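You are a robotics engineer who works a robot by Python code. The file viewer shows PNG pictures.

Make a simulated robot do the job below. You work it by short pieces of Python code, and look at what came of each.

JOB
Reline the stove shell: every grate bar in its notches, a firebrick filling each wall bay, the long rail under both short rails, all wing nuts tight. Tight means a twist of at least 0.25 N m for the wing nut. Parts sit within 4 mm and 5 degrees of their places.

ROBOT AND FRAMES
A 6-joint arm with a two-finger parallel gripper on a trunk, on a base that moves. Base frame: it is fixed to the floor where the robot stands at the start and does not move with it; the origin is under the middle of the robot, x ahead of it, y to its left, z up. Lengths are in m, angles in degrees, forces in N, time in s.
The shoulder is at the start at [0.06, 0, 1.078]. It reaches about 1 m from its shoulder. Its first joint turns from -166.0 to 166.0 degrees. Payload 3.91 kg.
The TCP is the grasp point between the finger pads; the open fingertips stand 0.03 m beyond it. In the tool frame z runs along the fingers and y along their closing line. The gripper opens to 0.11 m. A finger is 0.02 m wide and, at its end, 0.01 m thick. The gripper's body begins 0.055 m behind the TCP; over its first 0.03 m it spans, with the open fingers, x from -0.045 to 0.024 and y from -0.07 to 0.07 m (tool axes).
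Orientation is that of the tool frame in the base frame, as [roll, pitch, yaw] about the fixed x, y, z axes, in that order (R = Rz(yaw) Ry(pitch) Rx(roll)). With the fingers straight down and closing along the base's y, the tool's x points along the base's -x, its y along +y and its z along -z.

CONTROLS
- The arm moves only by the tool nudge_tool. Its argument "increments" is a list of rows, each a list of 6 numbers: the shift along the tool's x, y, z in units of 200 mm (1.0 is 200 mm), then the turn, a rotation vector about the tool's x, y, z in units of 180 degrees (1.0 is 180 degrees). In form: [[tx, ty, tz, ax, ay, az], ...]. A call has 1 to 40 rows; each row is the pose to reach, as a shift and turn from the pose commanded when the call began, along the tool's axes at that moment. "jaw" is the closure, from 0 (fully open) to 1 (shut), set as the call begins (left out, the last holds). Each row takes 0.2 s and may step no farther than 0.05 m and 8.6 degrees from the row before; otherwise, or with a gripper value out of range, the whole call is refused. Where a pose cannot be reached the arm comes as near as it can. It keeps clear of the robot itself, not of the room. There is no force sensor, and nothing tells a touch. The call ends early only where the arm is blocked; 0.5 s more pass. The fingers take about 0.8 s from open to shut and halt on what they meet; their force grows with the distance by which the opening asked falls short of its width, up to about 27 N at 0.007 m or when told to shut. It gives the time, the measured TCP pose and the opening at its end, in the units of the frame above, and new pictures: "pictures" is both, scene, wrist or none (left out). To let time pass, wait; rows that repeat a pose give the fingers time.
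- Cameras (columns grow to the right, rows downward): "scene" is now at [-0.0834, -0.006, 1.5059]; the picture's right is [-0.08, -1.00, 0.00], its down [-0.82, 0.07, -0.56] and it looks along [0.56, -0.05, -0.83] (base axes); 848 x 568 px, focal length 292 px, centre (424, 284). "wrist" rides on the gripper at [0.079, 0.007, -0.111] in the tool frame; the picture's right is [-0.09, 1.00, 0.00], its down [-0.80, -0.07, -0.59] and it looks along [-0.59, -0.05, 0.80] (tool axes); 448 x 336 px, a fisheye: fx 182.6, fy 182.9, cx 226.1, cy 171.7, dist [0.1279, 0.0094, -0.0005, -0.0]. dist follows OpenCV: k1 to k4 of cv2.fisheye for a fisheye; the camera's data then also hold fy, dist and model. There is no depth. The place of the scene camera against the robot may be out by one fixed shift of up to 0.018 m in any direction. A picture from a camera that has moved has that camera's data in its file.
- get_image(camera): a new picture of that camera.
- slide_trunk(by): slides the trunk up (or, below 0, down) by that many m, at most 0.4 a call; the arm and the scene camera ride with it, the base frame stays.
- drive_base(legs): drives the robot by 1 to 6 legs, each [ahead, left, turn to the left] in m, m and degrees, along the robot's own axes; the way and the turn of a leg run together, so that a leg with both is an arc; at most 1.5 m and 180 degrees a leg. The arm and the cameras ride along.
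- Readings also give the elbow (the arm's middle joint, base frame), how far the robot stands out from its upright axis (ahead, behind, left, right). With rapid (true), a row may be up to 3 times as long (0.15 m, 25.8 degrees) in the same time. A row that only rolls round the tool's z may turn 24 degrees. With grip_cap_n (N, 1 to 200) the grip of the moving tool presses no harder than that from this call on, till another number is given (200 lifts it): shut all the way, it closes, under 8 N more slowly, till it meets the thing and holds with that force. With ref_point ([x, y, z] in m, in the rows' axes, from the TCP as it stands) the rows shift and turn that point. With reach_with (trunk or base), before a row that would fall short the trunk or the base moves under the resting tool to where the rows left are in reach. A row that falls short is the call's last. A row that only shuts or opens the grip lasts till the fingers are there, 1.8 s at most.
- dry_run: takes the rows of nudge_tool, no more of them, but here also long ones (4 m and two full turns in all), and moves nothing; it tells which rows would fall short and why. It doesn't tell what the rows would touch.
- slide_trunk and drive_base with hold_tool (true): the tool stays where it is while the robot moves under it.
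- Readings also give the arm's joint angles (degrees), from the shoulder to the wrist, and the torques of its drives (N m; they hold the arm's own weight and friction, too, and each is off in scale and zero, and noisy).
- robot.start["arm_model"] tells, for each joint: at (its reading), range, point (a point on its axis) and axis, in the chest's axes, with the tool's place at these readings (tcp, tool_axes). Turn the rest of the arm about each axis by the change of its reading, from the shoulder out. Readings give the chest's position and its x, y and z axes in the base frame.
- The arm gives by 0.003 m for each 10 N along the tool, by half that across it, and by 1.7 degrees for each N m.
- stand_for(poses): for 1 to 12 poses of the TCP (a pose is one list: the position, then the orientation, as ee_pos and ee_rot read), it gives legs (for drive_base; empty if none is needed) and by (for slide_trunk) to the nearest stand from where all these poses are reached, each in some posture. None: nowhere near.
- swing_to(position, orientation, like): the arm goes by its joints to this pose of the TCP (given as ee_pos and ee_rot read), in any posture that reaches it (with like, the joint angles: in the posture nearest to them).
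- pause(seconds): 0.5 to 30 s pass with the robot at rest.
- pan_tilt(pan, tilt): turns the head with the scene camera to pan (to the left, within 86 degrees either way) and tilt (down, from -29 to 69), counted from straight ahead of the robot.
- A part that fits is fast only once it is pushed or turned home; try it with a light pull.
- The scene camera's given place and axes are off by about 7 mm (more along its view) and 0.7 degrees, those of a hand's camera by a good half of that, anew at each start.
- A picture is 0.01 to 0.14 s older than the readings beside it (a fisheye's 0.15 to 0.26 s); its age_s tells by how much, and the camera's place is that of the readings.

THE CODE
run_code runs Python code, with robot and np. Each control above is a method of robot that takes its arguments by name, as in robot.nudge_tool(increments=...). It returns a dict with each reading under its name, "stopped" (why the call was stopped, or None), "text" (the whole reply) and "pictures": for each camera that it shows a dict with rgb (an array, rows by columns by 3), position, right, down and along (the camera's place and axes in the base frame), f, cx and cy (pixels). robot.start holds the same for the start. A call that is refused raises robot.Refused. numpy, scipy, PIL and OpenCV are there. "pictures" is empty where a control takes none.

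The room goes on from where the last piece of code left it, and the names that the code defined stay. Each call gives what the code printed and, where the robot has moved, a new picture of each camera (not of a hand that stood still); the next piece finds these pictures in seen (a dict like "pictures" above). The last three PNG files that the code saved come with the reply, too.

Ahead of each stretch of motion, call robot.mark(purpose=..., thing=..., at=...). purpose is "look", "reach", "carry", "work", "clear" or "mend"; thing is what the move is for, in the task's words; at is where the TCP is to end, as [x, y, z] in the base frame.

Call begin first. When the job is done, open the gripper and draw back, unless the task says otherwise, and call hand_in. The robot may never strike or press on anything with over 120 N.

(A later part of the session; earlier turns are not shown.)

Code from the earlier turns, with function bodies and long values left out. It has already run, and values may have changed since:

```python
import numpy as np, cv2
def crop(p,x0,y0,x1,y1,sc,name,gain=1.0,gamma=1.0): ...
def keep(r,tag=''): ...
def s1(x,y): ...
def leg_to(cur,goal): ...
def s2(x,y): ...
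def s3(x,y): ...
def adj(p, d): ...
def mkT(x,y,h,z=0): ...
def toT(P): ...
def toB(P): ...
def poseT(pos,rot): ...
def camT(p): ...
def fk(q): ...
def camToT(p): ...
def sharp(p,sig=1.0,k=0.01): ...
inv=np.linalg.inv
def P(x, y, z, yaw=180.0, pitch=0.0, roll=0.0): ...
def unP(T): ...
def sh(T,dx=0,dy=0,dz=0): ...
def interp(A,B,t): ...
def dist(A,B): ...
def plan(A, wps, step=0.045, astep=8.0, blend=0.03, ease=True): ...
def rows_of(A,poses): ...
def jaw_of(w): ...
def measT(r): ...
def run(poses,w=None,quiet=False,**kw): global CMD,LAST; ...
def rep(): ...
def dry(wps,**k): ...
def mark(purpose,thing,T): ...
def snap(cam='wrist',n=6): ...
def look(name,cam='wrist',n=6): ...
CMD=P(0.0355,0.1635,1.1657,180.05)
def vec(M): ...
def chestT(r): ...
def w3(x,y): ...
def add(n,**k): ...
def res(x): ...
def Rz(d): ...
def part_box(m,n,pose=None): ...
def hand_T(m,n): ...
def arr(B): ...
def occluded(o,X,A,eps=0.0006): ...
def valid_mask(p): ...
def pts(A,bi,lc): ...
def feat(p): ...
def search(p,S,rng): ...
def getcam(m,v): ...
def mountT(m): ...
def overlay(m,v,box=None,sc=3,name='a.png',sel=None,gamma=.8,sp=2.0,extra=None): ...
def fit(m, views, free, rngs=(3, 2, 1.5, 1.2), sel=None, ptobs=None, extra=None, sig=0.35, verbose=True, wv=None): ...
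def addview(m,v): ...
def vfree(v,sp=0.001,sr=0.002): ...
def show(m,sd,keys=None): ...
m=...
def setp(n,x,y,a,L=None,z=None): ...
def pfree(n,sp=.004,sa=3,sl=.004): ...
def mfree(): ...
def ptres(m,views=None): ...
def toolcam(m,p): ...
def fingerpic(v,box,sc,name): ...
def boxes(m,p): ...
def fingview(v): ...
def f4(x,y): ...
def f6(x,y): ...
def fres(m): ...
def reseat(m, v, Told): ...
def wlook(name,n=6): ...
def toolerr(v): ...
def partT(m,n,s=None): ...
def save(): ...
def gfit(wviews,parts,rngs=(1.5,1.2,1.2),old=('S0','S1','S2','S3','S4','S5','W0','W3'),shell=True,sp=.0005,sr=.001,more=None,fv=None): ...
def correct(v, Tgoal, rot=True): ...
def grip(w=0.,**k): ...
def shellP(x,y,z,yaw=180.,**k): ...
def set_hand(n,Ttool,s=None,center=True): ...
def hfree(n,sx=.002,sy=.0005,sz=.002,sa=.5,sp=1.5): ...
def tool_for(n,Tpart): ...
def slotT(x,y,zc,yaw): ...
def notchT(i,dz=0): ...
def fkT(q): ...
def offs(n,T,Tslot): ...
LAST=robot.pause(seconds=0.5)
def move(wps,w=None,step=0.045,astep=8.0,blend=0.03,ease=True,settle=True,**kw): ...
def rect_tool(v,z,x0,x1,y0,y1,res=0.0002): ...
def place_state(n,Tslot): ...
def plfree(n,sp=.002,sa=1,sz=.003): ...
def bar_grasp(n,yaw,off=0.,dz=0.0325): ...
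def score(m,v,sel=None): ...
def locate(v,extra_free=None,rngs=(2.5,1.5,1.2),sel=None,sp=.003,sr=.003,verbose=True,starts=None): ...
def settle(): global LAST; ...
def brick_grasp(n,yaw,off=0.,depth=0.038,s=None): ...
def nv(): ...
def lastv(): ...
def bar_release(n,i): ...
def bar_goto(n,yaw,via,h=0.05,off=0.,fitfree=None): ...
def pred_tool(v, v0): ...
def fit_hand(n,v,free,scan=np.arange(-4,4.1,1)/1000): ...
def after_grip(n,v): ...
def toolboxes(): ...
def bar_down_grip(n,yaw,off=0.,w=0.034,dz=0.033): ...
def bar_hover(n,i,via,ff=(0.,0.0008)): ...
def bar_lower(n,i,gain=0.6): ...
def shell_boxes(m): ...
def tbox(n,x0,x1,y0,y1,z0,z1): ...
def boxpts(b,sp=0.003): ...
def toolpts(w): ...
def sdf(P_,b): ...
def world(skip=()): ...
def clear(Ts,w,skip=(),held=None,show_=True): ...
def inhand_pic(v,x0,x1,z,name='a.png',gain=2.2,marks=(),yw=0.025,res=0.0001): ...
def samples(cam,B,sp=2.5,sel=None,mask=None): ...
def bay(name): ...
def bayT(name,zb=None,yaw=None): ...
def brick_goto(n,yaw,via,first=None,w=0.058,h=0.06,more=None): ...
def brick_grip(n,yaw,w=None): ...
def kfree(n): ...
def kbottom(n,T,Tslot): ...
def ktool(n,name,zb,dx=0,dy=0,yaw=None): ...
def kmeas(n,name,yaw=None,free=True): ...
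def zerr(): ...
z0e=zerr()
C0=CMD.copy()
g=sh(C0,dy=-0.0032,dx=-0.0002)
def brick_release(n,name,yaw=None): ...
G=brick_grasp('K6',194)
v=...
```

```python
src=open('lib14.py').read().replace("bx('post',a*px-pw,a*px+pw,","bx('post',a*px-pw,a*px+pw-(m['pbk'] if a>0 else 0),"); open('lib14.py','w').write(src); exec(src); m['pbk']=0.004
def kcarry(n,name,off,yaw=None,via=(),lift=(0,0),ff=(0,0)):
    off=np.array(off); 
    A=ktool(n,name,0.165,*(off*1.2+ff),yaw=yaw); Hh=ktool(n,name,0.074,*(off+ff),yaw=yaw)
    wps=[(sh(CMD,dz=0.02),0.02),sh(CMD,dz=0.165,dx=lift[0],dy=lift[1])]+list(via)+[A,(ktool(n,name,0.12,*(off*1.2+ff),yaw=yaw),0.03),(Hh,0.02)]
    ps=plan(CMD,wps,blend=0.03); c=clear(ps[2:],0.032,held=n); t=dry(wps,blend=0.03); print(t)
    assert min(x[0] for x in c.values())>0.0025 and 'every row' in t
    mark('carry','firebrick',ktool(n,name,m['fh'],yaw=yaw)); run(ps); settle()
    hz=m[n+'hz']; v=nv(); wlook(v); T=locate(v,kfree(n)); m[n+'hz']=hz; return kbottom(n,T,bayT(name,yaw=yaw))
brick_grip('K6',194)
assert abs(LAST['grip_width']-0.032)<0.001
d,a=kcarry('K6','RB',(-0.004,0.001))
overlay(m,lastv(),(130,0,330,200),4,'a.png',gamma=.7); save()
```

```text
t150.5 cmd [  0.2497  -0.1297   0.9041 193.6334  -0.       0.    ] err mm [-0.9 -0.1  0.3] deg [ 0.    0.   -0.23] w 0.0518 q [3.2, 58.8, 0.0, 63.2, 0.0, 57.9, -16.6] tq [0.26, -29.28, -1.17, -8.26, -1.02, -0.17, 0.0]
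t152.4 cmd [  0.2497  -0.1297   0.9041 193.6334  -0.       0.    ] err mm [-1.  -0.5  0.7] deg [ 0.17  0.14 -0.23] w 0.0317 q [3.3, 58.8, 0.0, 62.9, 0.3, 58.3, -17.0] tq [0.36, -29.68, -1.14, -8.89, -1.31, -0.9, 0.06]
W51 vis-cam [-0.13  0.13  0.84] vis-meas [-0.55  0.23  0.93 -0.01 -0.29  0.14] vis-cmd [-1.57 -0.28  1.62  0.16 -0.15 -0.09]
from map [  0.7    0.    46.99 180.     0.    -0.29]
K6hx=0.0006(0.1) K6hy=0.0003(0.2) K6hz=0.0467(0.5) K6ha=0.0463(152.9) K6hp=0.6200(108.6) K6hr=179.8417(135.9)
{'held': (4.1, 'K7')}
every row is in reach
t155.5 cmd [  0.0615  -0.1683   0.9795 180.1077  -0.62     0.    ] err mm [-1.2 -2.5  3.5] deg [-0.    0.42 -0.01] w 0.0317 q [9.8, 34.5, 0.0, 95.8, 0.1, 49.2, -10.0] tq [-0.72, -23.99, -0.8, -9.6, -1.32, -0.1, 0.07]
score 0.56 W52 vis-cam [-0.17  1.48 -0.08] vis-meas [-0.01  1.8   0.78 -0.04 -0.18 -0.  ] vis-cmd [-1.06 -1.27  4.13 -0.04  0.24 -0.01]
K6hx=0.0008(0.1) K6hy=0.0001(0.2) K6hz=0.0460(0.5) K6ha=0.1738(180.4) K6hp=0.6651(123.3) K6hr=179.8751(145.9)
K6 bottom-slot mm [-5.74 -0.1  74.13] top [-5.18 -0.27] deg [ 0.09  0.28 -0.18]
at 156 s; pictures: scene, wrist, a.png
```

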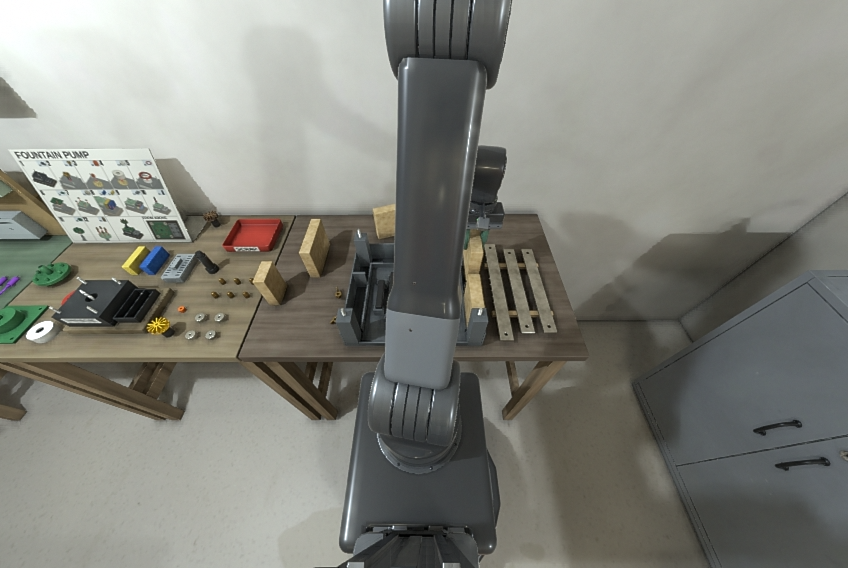

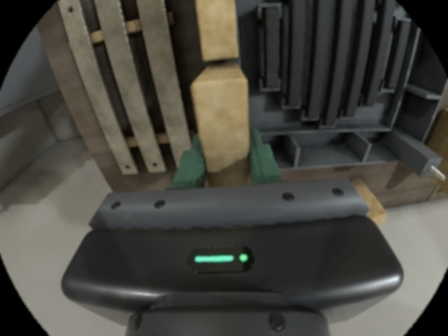

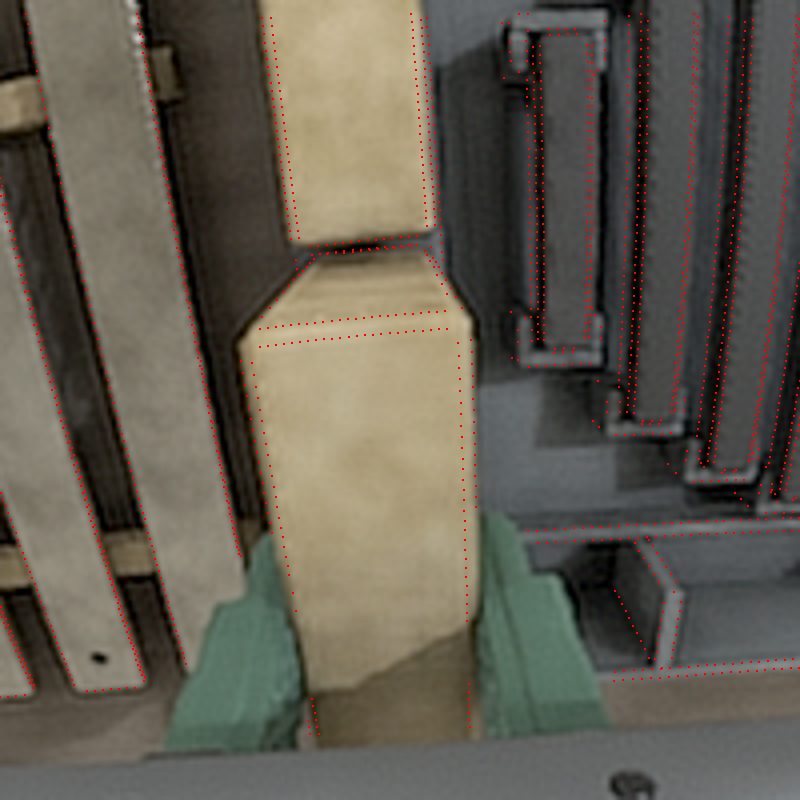

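```python
def kinsert(n,name,d,inward,along_fix=1.0,along_pre=0.0,yaw=None,inmargin=0.001):
    inward=np.array([*inward,0.]); al=np.array([abs(inward[1]),abs(inward[0]),0.]); C0=CMD.copy(); z0e=zerr()
    h=d[2]+m['fh']   # bottom above the table
    da=(-(d@al)*along_fix+along_pre)*al; di=(inmargin-d@inward)*inward
    if abs(di@inward)<0.0008 and d@inward>0: di=di*0
    def at(zb,v): return sh(C0,v[0],v[1],zb-h)
    run([at(h-0.001,(da+di)*.55),at(h-0.003,da+di),at(0.069,da+di),at(0.064,da+di),at(0.059,da+di)]); print('lag',round(z0e,1),round(zerr(),1))
    if zerr()-z0e>3: settle(); return False
    dw=(-0.0013-d@inward)*inward
    run([at(0.053,da+(di*2+dw)/3),at(0.044,da+dw),at(0.033,da+dw),at(0.024,da+dw),at(0.019,da+dw),at(0.0145,da+dw)]); print('lag',round(zerr(),1))
    if zerr()-z0e>3.5: settle(); return False
    run([at(0.0095,da+dw*.8),at(0.005,da+dw*.7),at(0.002,da+dw*.7)]); settle(); print('lag',round(zerr(),1)); return True
ok=kinsert('K6','RB',d,(0,1),along_pre=0.0003); print(ok)
d,a=kmeas('K6','RB')
```

```text
t157.2 cmd [  0.0676  -0.1672   0.9603 180.1077  -0.62     0.    ] err mm [-2.  -3.   1.9] deg [-0.    0.42 -0.01] w 0.0317 q [9.5, 37.3, 0.0, 95.6, 0.1, 46.7, -9.8] tq [-0.5, -25.3, -1.29, -9.13, -1.39, -0.09, 0.08]
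lag 3.5 2.2
t158.8 cmd [  0.0676  -0.1695   0.9158 180.1077  -0.62     0.    ] err mm [-1.4 -1.6  1.7] deg [0.3  0.42 0.19] w 0.0317 q [10.0, 42.7, 0.0, 96.4, 0.4, 40.6, -10.5] tq [1.46, -25.59, -1.32, -8.68, -1.57, -0.37, 0.08]
lag 1.4
t159.8 cmd [  0.0676  -0.1692   0.9033 180.1077  -0.62     0.    ] err mm [-0.9 -2.3  5.2] deg [-0.    0.52  0.09] w 0.0317 q [9.8, 43.8, 0.0, 96.4, 0.1, 39.7, -10.0] tq [0.32, -20.62, -1.19, -5.95, -1.05, -0.77, 0.08]
lag 5.2
True
score 0.52 W53 vis-cam [ 0.59  0.81 -0.08] vis-meas [ 1.66  1.16  0.58 -0.11 -0.01  0.05] vis-cmd [ 0.71 -1.19  5.75 -0.11  0.51  0.14]
K6hx=0.0007(0.2) K6hp=0.6825(170.5)
tq [0.64, -21.31, -0.99, -5.81, -0.97, -0.87, -0.01]
K6 bottom-slot mm [ 1.68 -0.99 -0.37] top [ 2.81 -1.02] deg [ 0.01  0.57 -0.03]
at 160 s; pictures: scene, wrist
```

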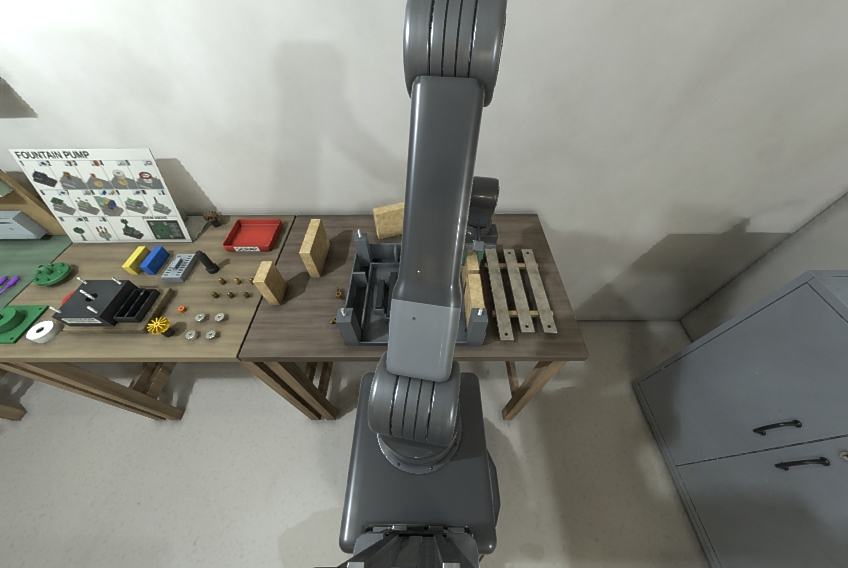

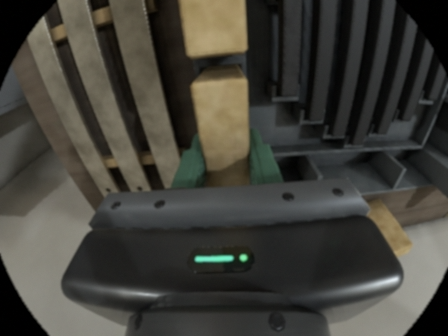

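```python
def kfree(n): return {n+'hx':(None,.002),n+'hy':(0,.0004),n+'hz':(None,.001),n+'ha':(0,.3),n+'hp':(0,.05),n+'hr':(180,.2)}
def kmeas(n,name,yaw=None,free=True):
    v=nv(); wlook(v); T=locate(v,{n+'hx':(None,.001)} if free else None); print('tq',LAST['joint torques']); return kbottom(n,T,bayT(name,yaw=yaw))
brick_release('K6','RB')
G=brick_grasp('K4',254); clear([G,sh(G,dz=.05)],0.052,skip=('K4',))
v=brick_goto('K4',254,[P(0.18,-0.08,1.015,230)],first=[(sh(CMD,dz=0.05),0.035),sh(CMD,dz=0.11)],w=0.052,more={**plfree('K6',.001,.5,.002),**pfree('K5',.002,1,.001)})
overlay(m,v,(0,0,448,200),3,'a.png',gamma=.7)
```

```text
{'body': (47.0, 'K5'), 'fing': (21.9, 'K5')}
t164.4 cmd [  0.2676  -0.0414   0.9672 253.5678  -0.       0.    ] err mm [ 0.8 -0.1  1.8] deg [-0.1   0.03 -0.07] w 0.0518 q [-4.9, 55.1, 0.0, 58.5, -0.2, 66.4, -68.6] tq [-0.58, -28.04, -1.15, -9.35, -1.1, -0.09, -0.02]
score 0.57 W54 vis-cam [-0.44 -0.22  0.65] vis-meas [ 0.48 -0.2  -0.04 -0.01  0.08 -0.1 ] vis-cmd [ 1.23 -0.32  1.79 -0.11  0.11 -0.17]
K4x=0.2676(0.2) K4y=-0.0426(0.2) K4a=73.6171(256.2) K6px=0.0655(1.0) K6py=-0.1693(1.0) K6pa=-179.8923(500.0) K6pz=0.0040(2.0) K5x=0.3511(0.3) K5y=-0.0587(0.3) K5a=-79.0810(420.5) K5L=0.0757(0.4)
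at 165 s; pictures: scene, wrist, a.png
```

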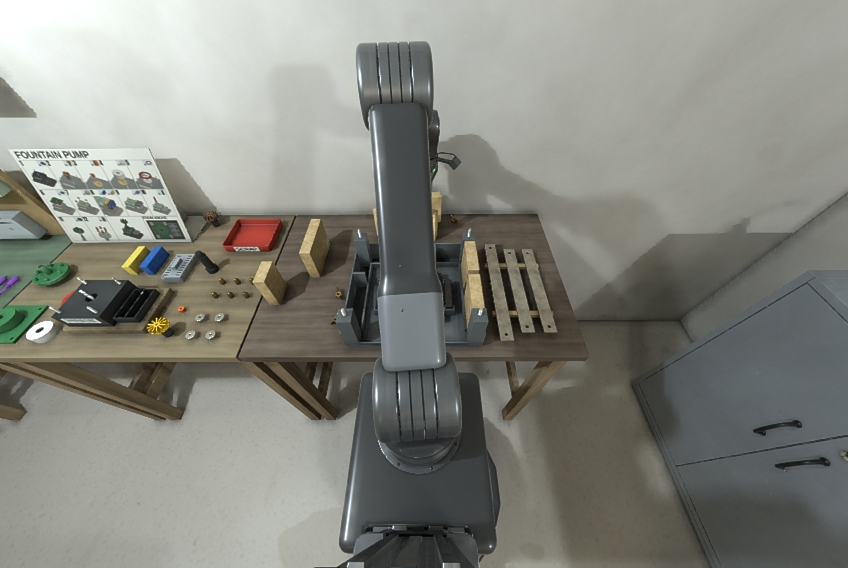

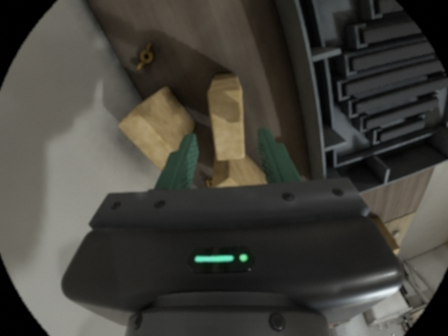

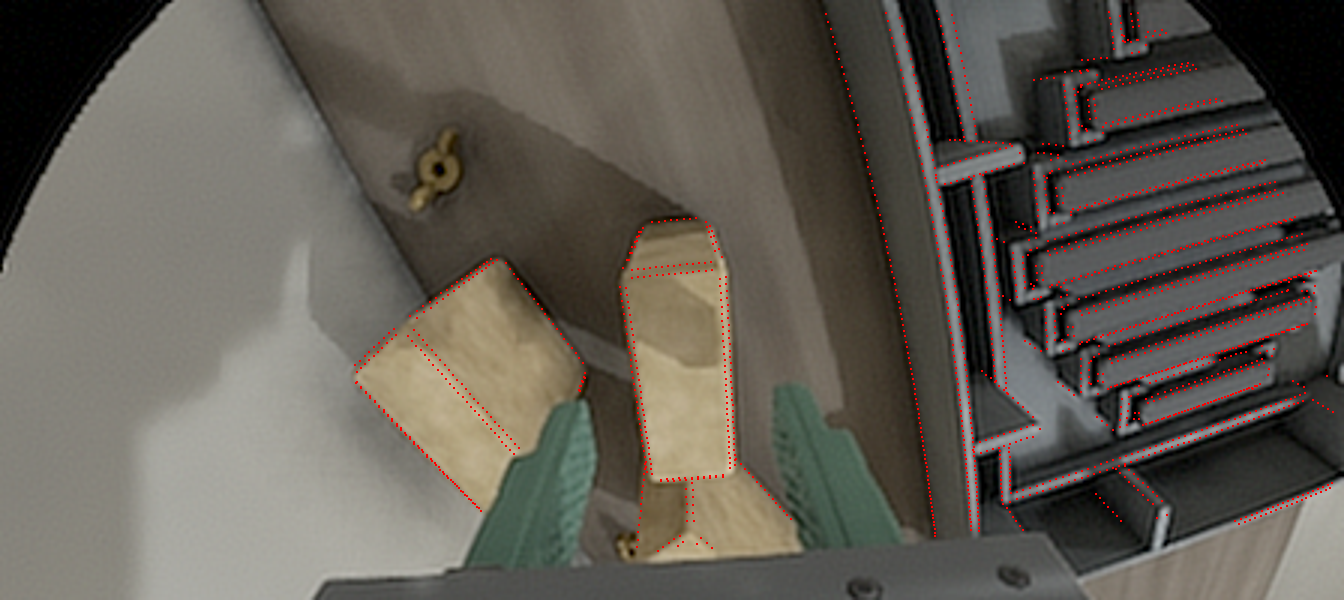

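```python
brick_grip('K4',254)
assert abs(LAST['grip_width']-0.032)<0.001
d,a=kcarry('K4','BR',(-0.001,0.005),yaw=270,ff=(0,0.001))
overlay(m,lastv(),(130,0,330,200),4,'a.png',gamma=.7); save()
```

```text
t166.1 cmd [  0.2664  -0.0423   0.9054 253.6171  -0.       0.    ] err mm [ 1.  -1.8  0.2] deg [-0.1   0.03 -0.12] w 0.0518 q [-4.7, 60.0, 0.0, 60.4, -0.2, 59.7, -68.8] tq [-0.16, -30.0, -0.88, -8.42, -1.04, -0.24, -0.01]
t166.8 cmd [  0.2664  -0.0423   0.9054 253.6171  -0.       0.    ] err mm [ 0.8 -1.6  0.4] deg [-0.1   0.03 -0.12] w 0.0319 q [-4.7, 59.9, 0.0, 60.4, -0.2, 59.8, -68.7] tq [-0.28, -30.17, -1.38, -8.37, -1.06, -0.18, 0.08]
W55 vis-cam [-0.    0.54  0.04] vis-meas [-0.06 -0.54  0.34 -0.02  0.16 -0.12] vis-cmd [ 0.77 -2.12  0.77 -0.11  0.19 -0.24]
from map [ -1.99   0.    47.4  180.    -0.     0.26]
K4hx=-0.0017(0.2) K4hy=0.0001(0.1) K4hz=0.0479(0.4) K4ha=-0.0623(188.2) K4hp=-0.0135(47.6) K4hr=180.0555(110.1)
{'body': (49.8, 'WALL'), 'held': (6.1, 'div'), 'fing': (45.9, 'post')}
every row is in reach
t169.6 cmd [  0.14    -0.108    0.9806 270.1077   0.0135   0.    ] err mm [ 0.5 -0.5  1. ] deg [-0.09  0.3  -0.11] w 0.032 q [1.5, 40.9, 0.0, 84.1, -0.1, 55.0, -91.4] tq [0.0, -25.95, -1.33, -9.74, -1.3, -0.14, 0.0]
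score 0.51 W56 vis-cam [-1.18  1.08 -0.29] vis-meas [-1.64  0.55  0.12 -0.16 -0.19 -0.08] vis-cmd [-1.09 -0.02  1.48 -0.25  0.11 -0.19]
K4hx=-0.0018(0.2) K4hy=0.0001(0.1) K4hz=0.0476(0.5) K4ha=0.0844(230.5) K4hp=-0.0076(48.5) K4hr=180.1035(118.1)
K4 bottom-slot mm [-2.24  5.58 71.47] top [-2.23  6.08] deg [-0.25  0.   -0.27]
at 170 s; pictures: scene, wrist, a.png
```

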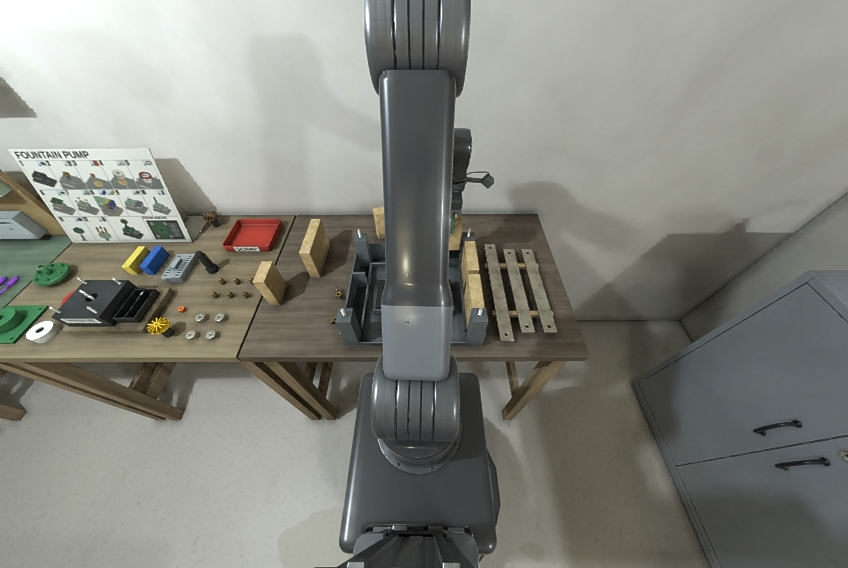

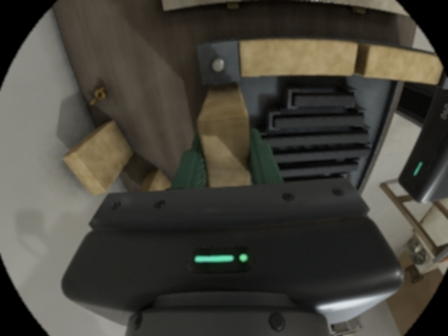

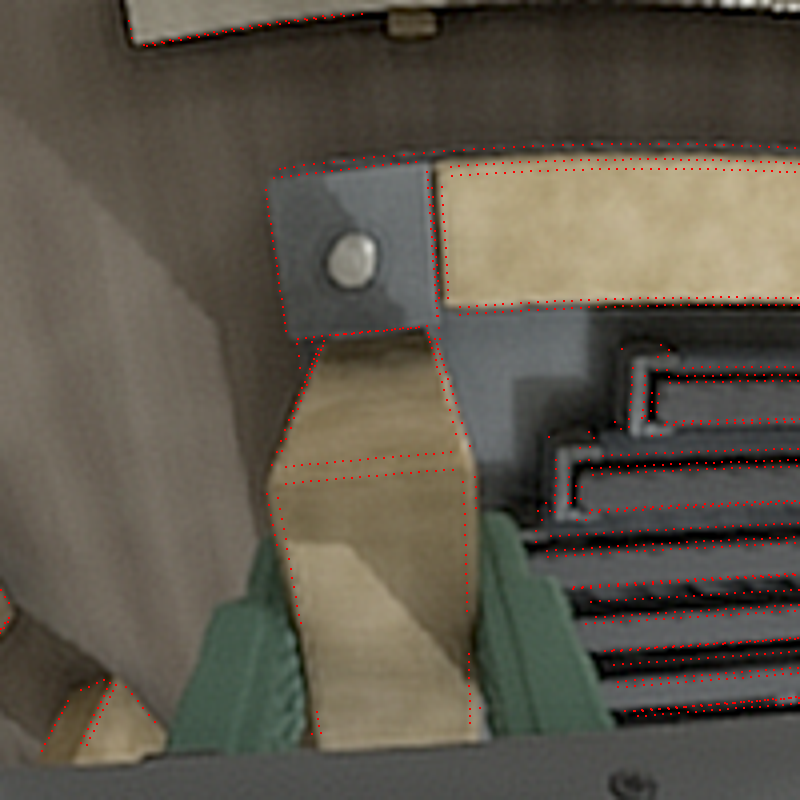

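```python
ok=kinsert('K4','BR',d,(-1,0),along_pre=-0.0004,yaw=270); print(ok)
d,a=kmeas('K4','BR',yaw=270)
```

```text
t171.6 cmd [  0.1412  -0.1139   0.9642 270.1077   0.0135   0.    ] err mm [-1.2 -2.7  1.4] deg [-0.09  0.3  -0.11] w 0.032 q [2.3, 42.7, 0.0, 84.4, -0.1, 53.0, -92.3] tq [0.42, -25.66, -0.94, -9.21, -1.24, -0.37, -0.06]
lag 1.7 1.2
t173.1 cmd [  0.1435  -0.1139   0.9197 270.1077   0.0135   0.    ] err mm [-2.4 -1.5  0.4] deg [-0.09  0.3  -0.11] w 0.032 q [2.3, 47.3, 0.0, 85.2, -0.2, 47.5, -92.2] tq [-0.16, -27.54, -1.1, -8.49, -1.18, -0.19, 0.01]
lag 0.7
t174.1 cmd [  0.1424  -0.1139   0.9072 270.1077   0.0135   0.    ] err mm [-1.  -1.8  2.8] deg [-0.19 -0.   -0.01] w 0.032 q [2.3, 48.3, 0.0, 85.7, -0.3, 46.0, -92.2] tq [0.09, -26.0, -1.22, -7.61, -1.25, 0.01, 0.09]
lag 2.9
True
score 0.53 W57 vis-cam [-1.2   0.29  0.94] vis-meas [-0.99 -1.11  0.23 -0.27 -0.1   0.01] vis-cmd [-1.86 -2.94  2.96 -0.45  0.    0.  ]
K4hx=-0.0014(0.1)
tq [0.29, -25.97, -1.43, -7.67, -0.97, -0.06, -0.03]
K4 bottom-slot mm [-0.35 -4.06 -0.52] top [-0.55 -3.16] deg [-0.46 -0.1  -0.08]
at 175 s; pictures: scene, wrist
```

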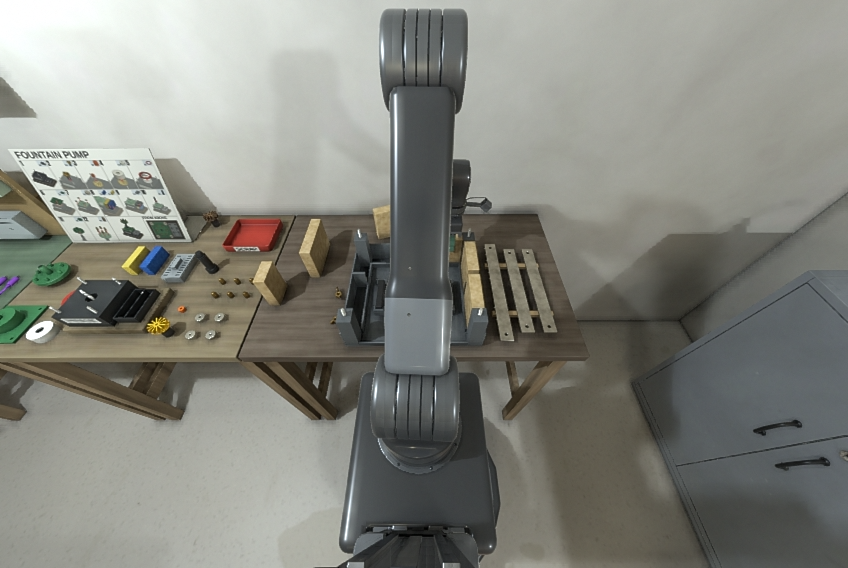

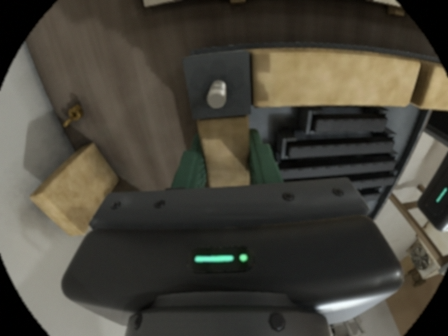

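```python
overlay(m,lastv(),(150,30,330,190),6,'a.png',gamma=.6)
```

```text
at 175 s; pictures: a.png
```

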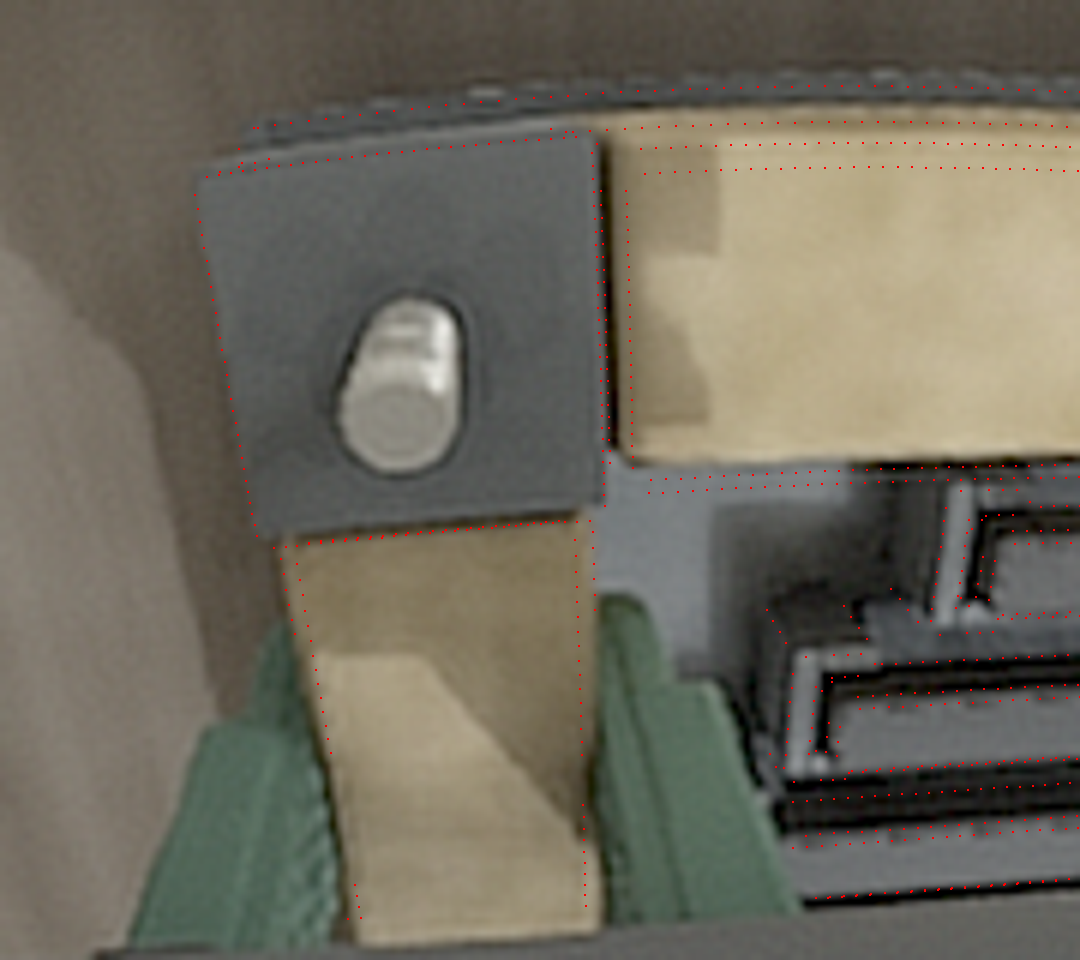

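```python
brick_release('K4','BR',270)
m['K4py']-=0.001; m['K6py']-=0.001; m['K6px']+=0.0006
G=brick_grasp('K3',289); clear([G,sh(G,dz=.05)],0.052,skip=('K3',))
v=brick_goto('K3',289,[P(0.22,-0.0,1.01,280)],first=[(sh(CMD,dz=0.05),0.035),sh(CMD,dz=0.10)],w=0.052,more=pfree('K5',.002,1,.001))
overlay(m,v,(0,0,448,200),3,'a.png',gamma=.7)
```

```text
{'body': (37.9, 'WALL')}
t177.9 cmd [  0.2834   0.0745   0.9672 289.1235  -0.       0.    ] err mm [-3.6 -2.8  0.8] deg [-0.32  0.31 -0.12] w 0.0519 q [-14.6, 57.7, 0.0, 53.4, -0.1, 69.2, -94.3] tq [0.17, -30.55, -1.27, -9.04, -1.05, -0.23, 0.01]
score 0.56 W58 vis-cam [ 0.38 -0.79  1.01] vis-meas [ 1.59 -0.24  1.1   0.32 -0.08 -0.18] vis-cmd [-1.97 -3.26  2.13  0.12  0.17 -0.3 ]
K3x=0.2843(0.2) K3y=0.0748(0.3) K3a=-70.5208(197.2) K5x=0.3521(0.4) K5y=-0.0573(0.5) K5a=-79.0828(600.3) K5L=0.0758(1.0)
at 178 s; pictures: scene, wrist, a.png
```

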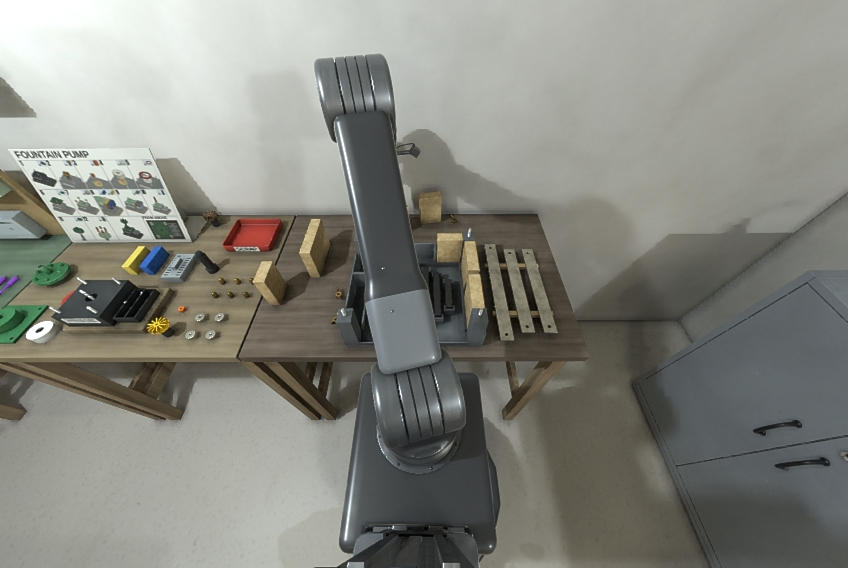

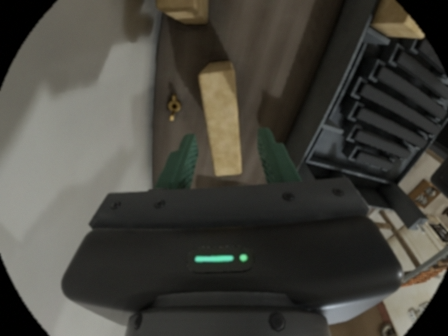

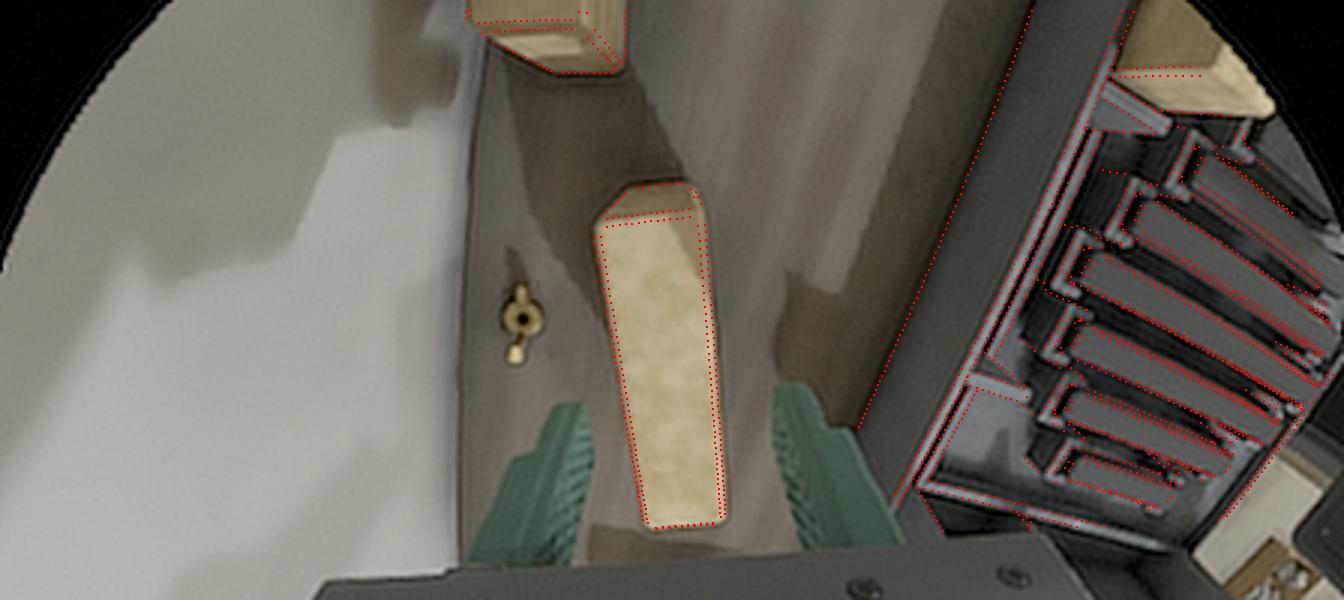

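```python
brick_grip('K3',289)
assert abs(LAST['grip_width']-0.032)<0.001
d,a=kcarry('K3','BM',(-0.001,0.0),yaw=270,ff=(0,0.0012))
overlay(m,lastv(),(130,0,330,200),4,'a.png',gamma=.7); save()
```

```text
t179.6 cmd [  0.2863   0.0781   0.905  289.4792  -0.       0.    ] err mm [-0.2 -0.9  0.7] deg [-0.16 -0.16 -0.08] w 0.0519 q [-14.9, 62.9, 0.0, 53.9, -0.3, 63.0, -94.4] tq [0.07, -30.78, -1.21, -8.6, -1.1, -0.23, 0.04]
t180.7 cmd [  0.2863   0.0781   0.905  289.4792  -0.       0.    ] err mm [-0.4 -0.6  1. ] deg [-0.42  0.28 -0.18] w 0.0319 q [-14.9, 63.0, 0.0, 53.6, -0.2, 63.6, -94.4] tq [1.28, -30.61, -0.99, -9.6, -1.31, -0.24, -0.26]
W59 vis-cam [0.94 0.75 1.06] vis-meas [ 0.71 -1.73  0.64  0.44 -0.13 -0.07] vis-cmd [ 0.34 -2.32  1.61  0.02  0.15 -0.25]
from map [  0.18   0.    47.91 180.     0.    -0.12]
K3hx=0.0010(0.1) K3hy=0.0001(0.1) K3hz=0.0477(0.4) K3ha=0.0349(148.1) K3hp=0.0246(47.4) K3hr=179.9512(132.0)
{'body': (35.1, 'WALL'), 'held': (6.1, 'div')}
every row is in reach
t183.7 cmd [  0.1398  -0.0062   0.9804 270.1077  -0.0246   0.    ] err mm [-0.6 -1.2  2.2] deg [0.07 0.4  0.09] w 0.0319 q [-10.0, 40.2, 0.0, 85.2, 0.1, 54.9, -80.3] tq [-0.04, -26.53, -1.36, -10.29, -1.52, -0.13, 0.0]
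score 0.55 W60 vis-cam [-0.63  1.22  0.05] vis-meas [-0.49  1.8   0.76 -0.02 -0.2  -0.01] vis-cmd [-1.    0.68  3.13 -0.05  0.2   0.08]
K3hx=0.0013(0.1) K3hy=0.0002(0.2) K3hz=0.0470(0.4) K3ha=0.2369(163.5) K3hp=0.0010(46.5) K3hr=179.9595(130.2)
K3 bottom-slot mm [-2.63  1.56 73.13] top [-2.14  1.61] deg [-0.03  0.24 -0.16]
at 184 s; pictures: scene, wrist, a.png
```

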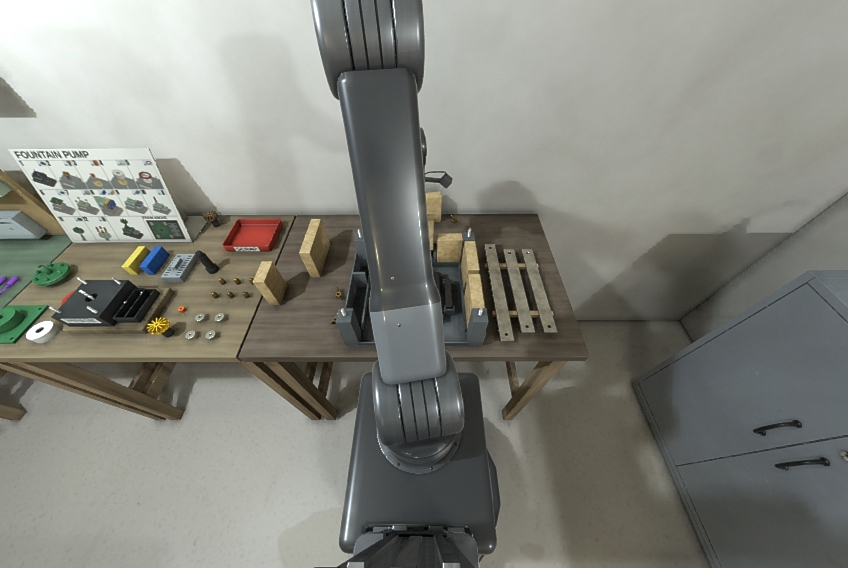

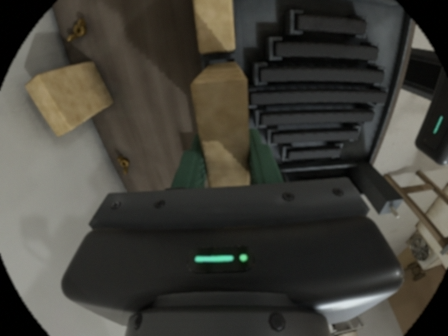

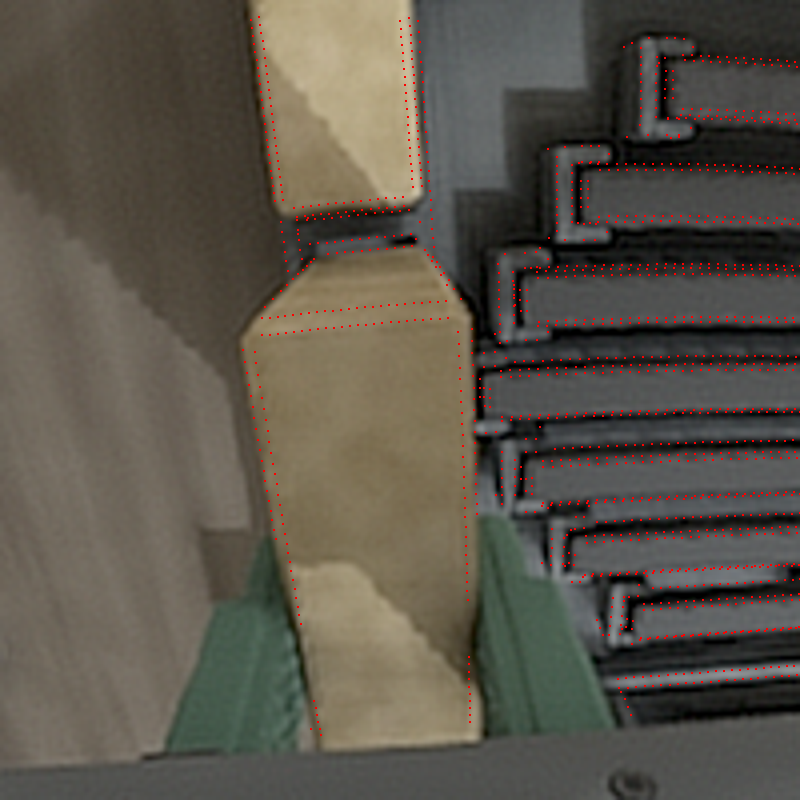

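```python
C0=CMD.copy(); run([sh(C0,dy=-0.0005,dx=0.0003,dz=-0.003),sh(C0,dy=-0.0005,dx=0.0006,dz=-0.006)]); settle()
d,a=kmeas('K3','BM',yaw=270)
```

```text
t185.0 cmd [  0.1404  -0.0067   0.9744 270.1077  -0.0246   0.    ] err mm [-1.3 -1.4  3. ] deg [0.07 0.4  0.09] w 0.0319 q [-9.8, 40.9, 0.0, 85.3, 0.1, 54.0, -80.5] tq [-0.26, -27.21, -1.19, -9.9, -1.46, -0.22, 0.01]
score 0.55 W61 vis-cam [-0.11  1.67 -0.76] vis-meas [ 0.18  0.8  -0.83 -0.03 -0.19  0.  ] vis-cmd [-0.99 -0.53  2.35 -0.06  0.21  0.09]
K3hx=0.0012(0.1)
tq [0.01, -27.55, -0.98, -9.97, -1.41, -0.15, 0.0]
K3 bottom-slot mm [-2.04 -0.08 66.35] top [-1.53 -0.01] deg [-0.04  0.26 -0.14]
at 186 s; pictures: scene, wrist
```

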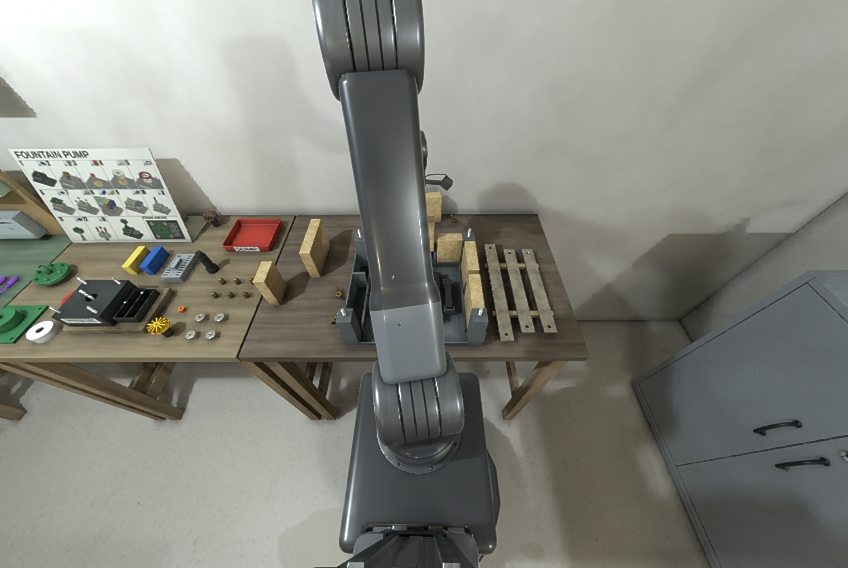

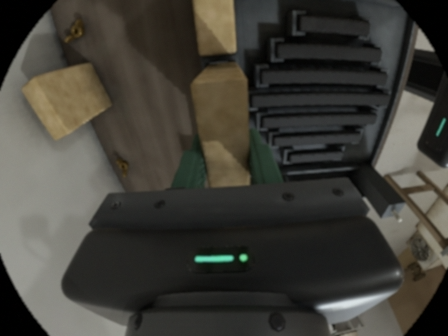

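```python
def kinsert(n,name,d,inward,along_fix=1.0,along_pre=0.0,yaw=None,inmargin=0.001):
    inward=np.array([*inward,0.]); al=np.array([abs(inward[1]),abs(inward[0]),0.]); C0=CMD.copy(); z0e=zerr()
    h=d[2]+m['fh']
    da=(-(d@al)*along_fix+along_pre)*al; di=(inmargin-d@inward)*inward
    if (abs(di@inward)<0.0008 and d@inward>0) or (d@inward>inmargin and along_fix==0): di=di*0
    def at(zb,v): return sh(C0,v[0],v[1],zb-h)
    pre=[at(h-0.001,(da+di)*.55),at(h-0.003,da+di),at(0.069,da+di)] if h>0.0725 else [at(h-0.003,da+di)]
    run(pre+[at(0.064,da+di),at(0.059,da+di)]); print('lag',round(z0e,1),round(zerr(),1))
    if zerr()-z0e>3: settle(); return False
    dw=(-0.0015-d@inward)*inward
    run([at(0.053,da+(di*2+dw)/3),at(0.044,da+dw),at(0.033,da+dw),at(0.024,da+dw),at(0.019,da+dw),at(0.0145,da+dw)]); print('lag',round(zerr(),1))
    if zerr()-z0e>3.5: settle(); return False
    run([at(0.0095,da+dw*.8),at(0.005,da+dw*.7),at(0.002,da+dw*.7)]); settle(); print('lag',round(zerr(),1)); return True
ok=kinsert('K3','BM',d,(-1,0),along_fix=0,yaw=270); print(ok)
d,a=kmeas('K3','BM',yaw=270); save()
```

```text
t186.5 cmd [  0.1404  -0.0067   0.9631 270.1077  -0.0246   0.    ] err mm [-0.1 -1.6  0.2] deg [-0.03  0.4   0.09] w 0.0319 q [-9.8, 42.1, 0.0, 85.6, 0.1, 52.5, -80.5] tq [0.38, -26.54, -1.35, -9.39, -1.4, -0.21, -0.01]
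lag 2.8 1.1
t188.0 cmd [  0.1439  -0.0067   0.9186 270.1077  -0.0246   0.    ] err mm [-0.5 -1.8  2. ] deg [ 0.07  0.6  -0.01] w 0.0319 q [-9.7, 46.7, 0.0, 86.1, 0.2, 47.5, -80.7] tq [0.11, -28.49, -1.22, -9.91, -1.52, -0.96, -0.03]
lag 2.7
t188.9 cmd [  0.1428  -0.0067   0.9061 270.1077  -0.0246   0.    ] err mm [-1.3 -2.5  3.6] deg [-0.03  0.4   0.19] w 0.0319 q [-9.7, 48.0, 0.0, 86.4, 0.1, 45.9, -80.6] tq [-0.39, -27.01, -1.28, -9.85, -1.2, -1.31, -0.07]
lag 3.5
True
score 0.52 W62 vis-cam [-0.37  0.95  0.15] vis-meas [ 1.06  1.22  0.43  0.04 -0.17 -0.03] vis-cmd [-0.37 -1.14  3.95 -0.09  0.23  0.16]
K3hx=0.0003(0.1)
tq [-0.09, -26.94, -1.24, -9.58, -1.35, -1.24, 0.02]
K3 bottom-slot mm [ 1.04  0.12 -0.4 ] top [1.56 0.24] deg [-0.06  0.27 -0.08]
at 189 s; pictures: scene, wrist
```

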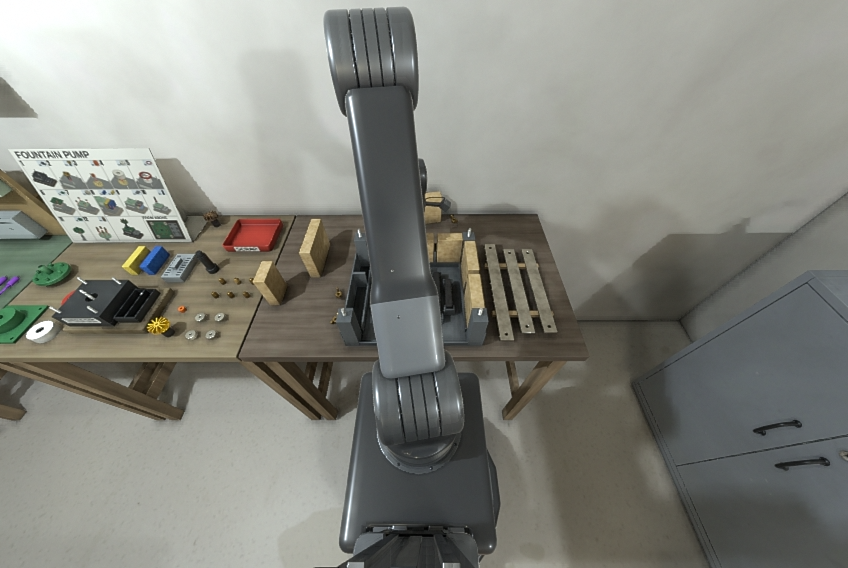

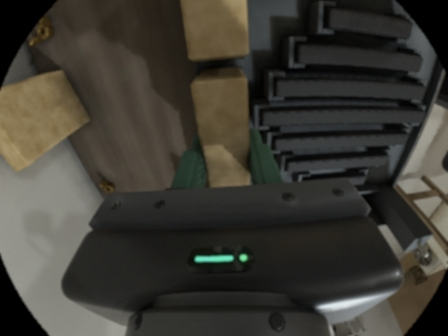

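```python
place_state('K3',bayT('BM',yaw=270)); m['K3px']+=0.0007
m['K5a']=-78.6; m['K5x']=0.3516; m['K5y']=-0.0577
def k5_grasp(p,depth=0.02,fwd=0.0,s='K5'):
    yaw=m[s+'a']+270; T=P(0,0,0,yaw,p); c=np.array([m[s+'x'],m[s+'y'],m['z0']+m['kH']-depth])+Rz(yaw)@[fwd,0,0]
    T[:3,3]=c-T[:3,2]*0.012; return T
for p in(-15,-20,-25,-30):
    G=k5_grasp(p); print(p,unP(G),end=' '); clear([G,G@np.array([[1,0,0,0],[0,1,0,0],[0,0,1,-.04],[0,0,0,1.]]),sh(G,dx=-0.075,dy=0.05)],0.098,skip=('K5',))
```

```text
-15 [  0.3486  -0.0583   0.9068 191.4    -15.      -0.    ] {'body': (5.0, 'WALL'), 'wrist': (33.5, 'WALL'), 'fing': (18.7, 'WALL')}
-20 [  0.3476  -0.0585   0.9064 191.4    -20.      -0.    ] {'body': (11.6, 'WALL'), 'wrist': (44.1, 'WALL'), 'fing': (17.5, 'WALL'), 'cam': (44.2, 'K3')}
-25 [  0.3466  -0.0587   0.906  191.4    -25.      -0.    ] {'body': (18.3, 'WALL'), 'fing': (16.4, 'WALL'), 'cam': (32.5, 'K3')}
-30 [  0.3457  -0.0589   0.9056 191.4    -30.      -0.    ] {'body': (25.2, 'WALL'), 'fing': (15.4, 'WALL'), 'cam': (20.4, 'K3')}
at 189 s; pictures: none, as the robot has not moved
```

```python
def tz(T,d):
    T=T.copy(); T[:3,3]+=T[:3,2]*d; return T
mark('clear','firebrick',sh(CMD,dz=0.08)); grip(0.052,quiet=True)
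G=k5_grasp(-22); Hh=tz(G,-0.058)
mark('reach','firebrick',G)
move([(sh(CMD,dz=0.06),0.035)],ease=False,quiet=True)
wps=[P(0.20,-0.03,1.02,235,-10),tz(G,-0.11),(Hh,0.03)]
clear(plan(CMD,wps,blend=0.04),0.098); print(dry(wps,blend=0.04))
move(wps,w=0.098,blend=0.04); settle()
v=nv(); wlook(v); T=locate(v,pfree('K5',.002,1,.0005)); print(vec(inv(k5_grasp(-22))@T))
overlay(m,v,(0,0,448,200),3,'a.png',gamma=.7)
```

```text
{'fing': (19.0, 'K5'), 'body': (35.6, 'WALL')}
every row is in reach
t194.1 cmd [  0.3259  -0.0629   0.9601 191.4    -22.      -0.    ] err mm [-4.1 -1.4  2. ] deg [-0.02  0.1   0.2 ] w 0.0983 q [-1.5, 54.4, 0.0, 63.0, 5.7, 41.1, -13.7] tq [-0.18, -29.02, -1.21, -8.85, -0.96, -0.66, -0.07]
score 0.62 W63 vis-cam [0.4  0.46 0.18] vis-meas [ 1.02 -0.03  0.69 -0.07  0.11 -0.06] vis-cmd [-3.15 -1.49  2.72 -0.09  0.21  0.24]
K5x=0.3514(1.7) K5y=-0.0579(1.7) K5a=-78.8829(448.7) K5L=0.0762(0.3)
[  1.89  -0.81 -61.7   -0.16   0.22  -0.51]
at 195 s; pictures: scene, wrist, a.png
```

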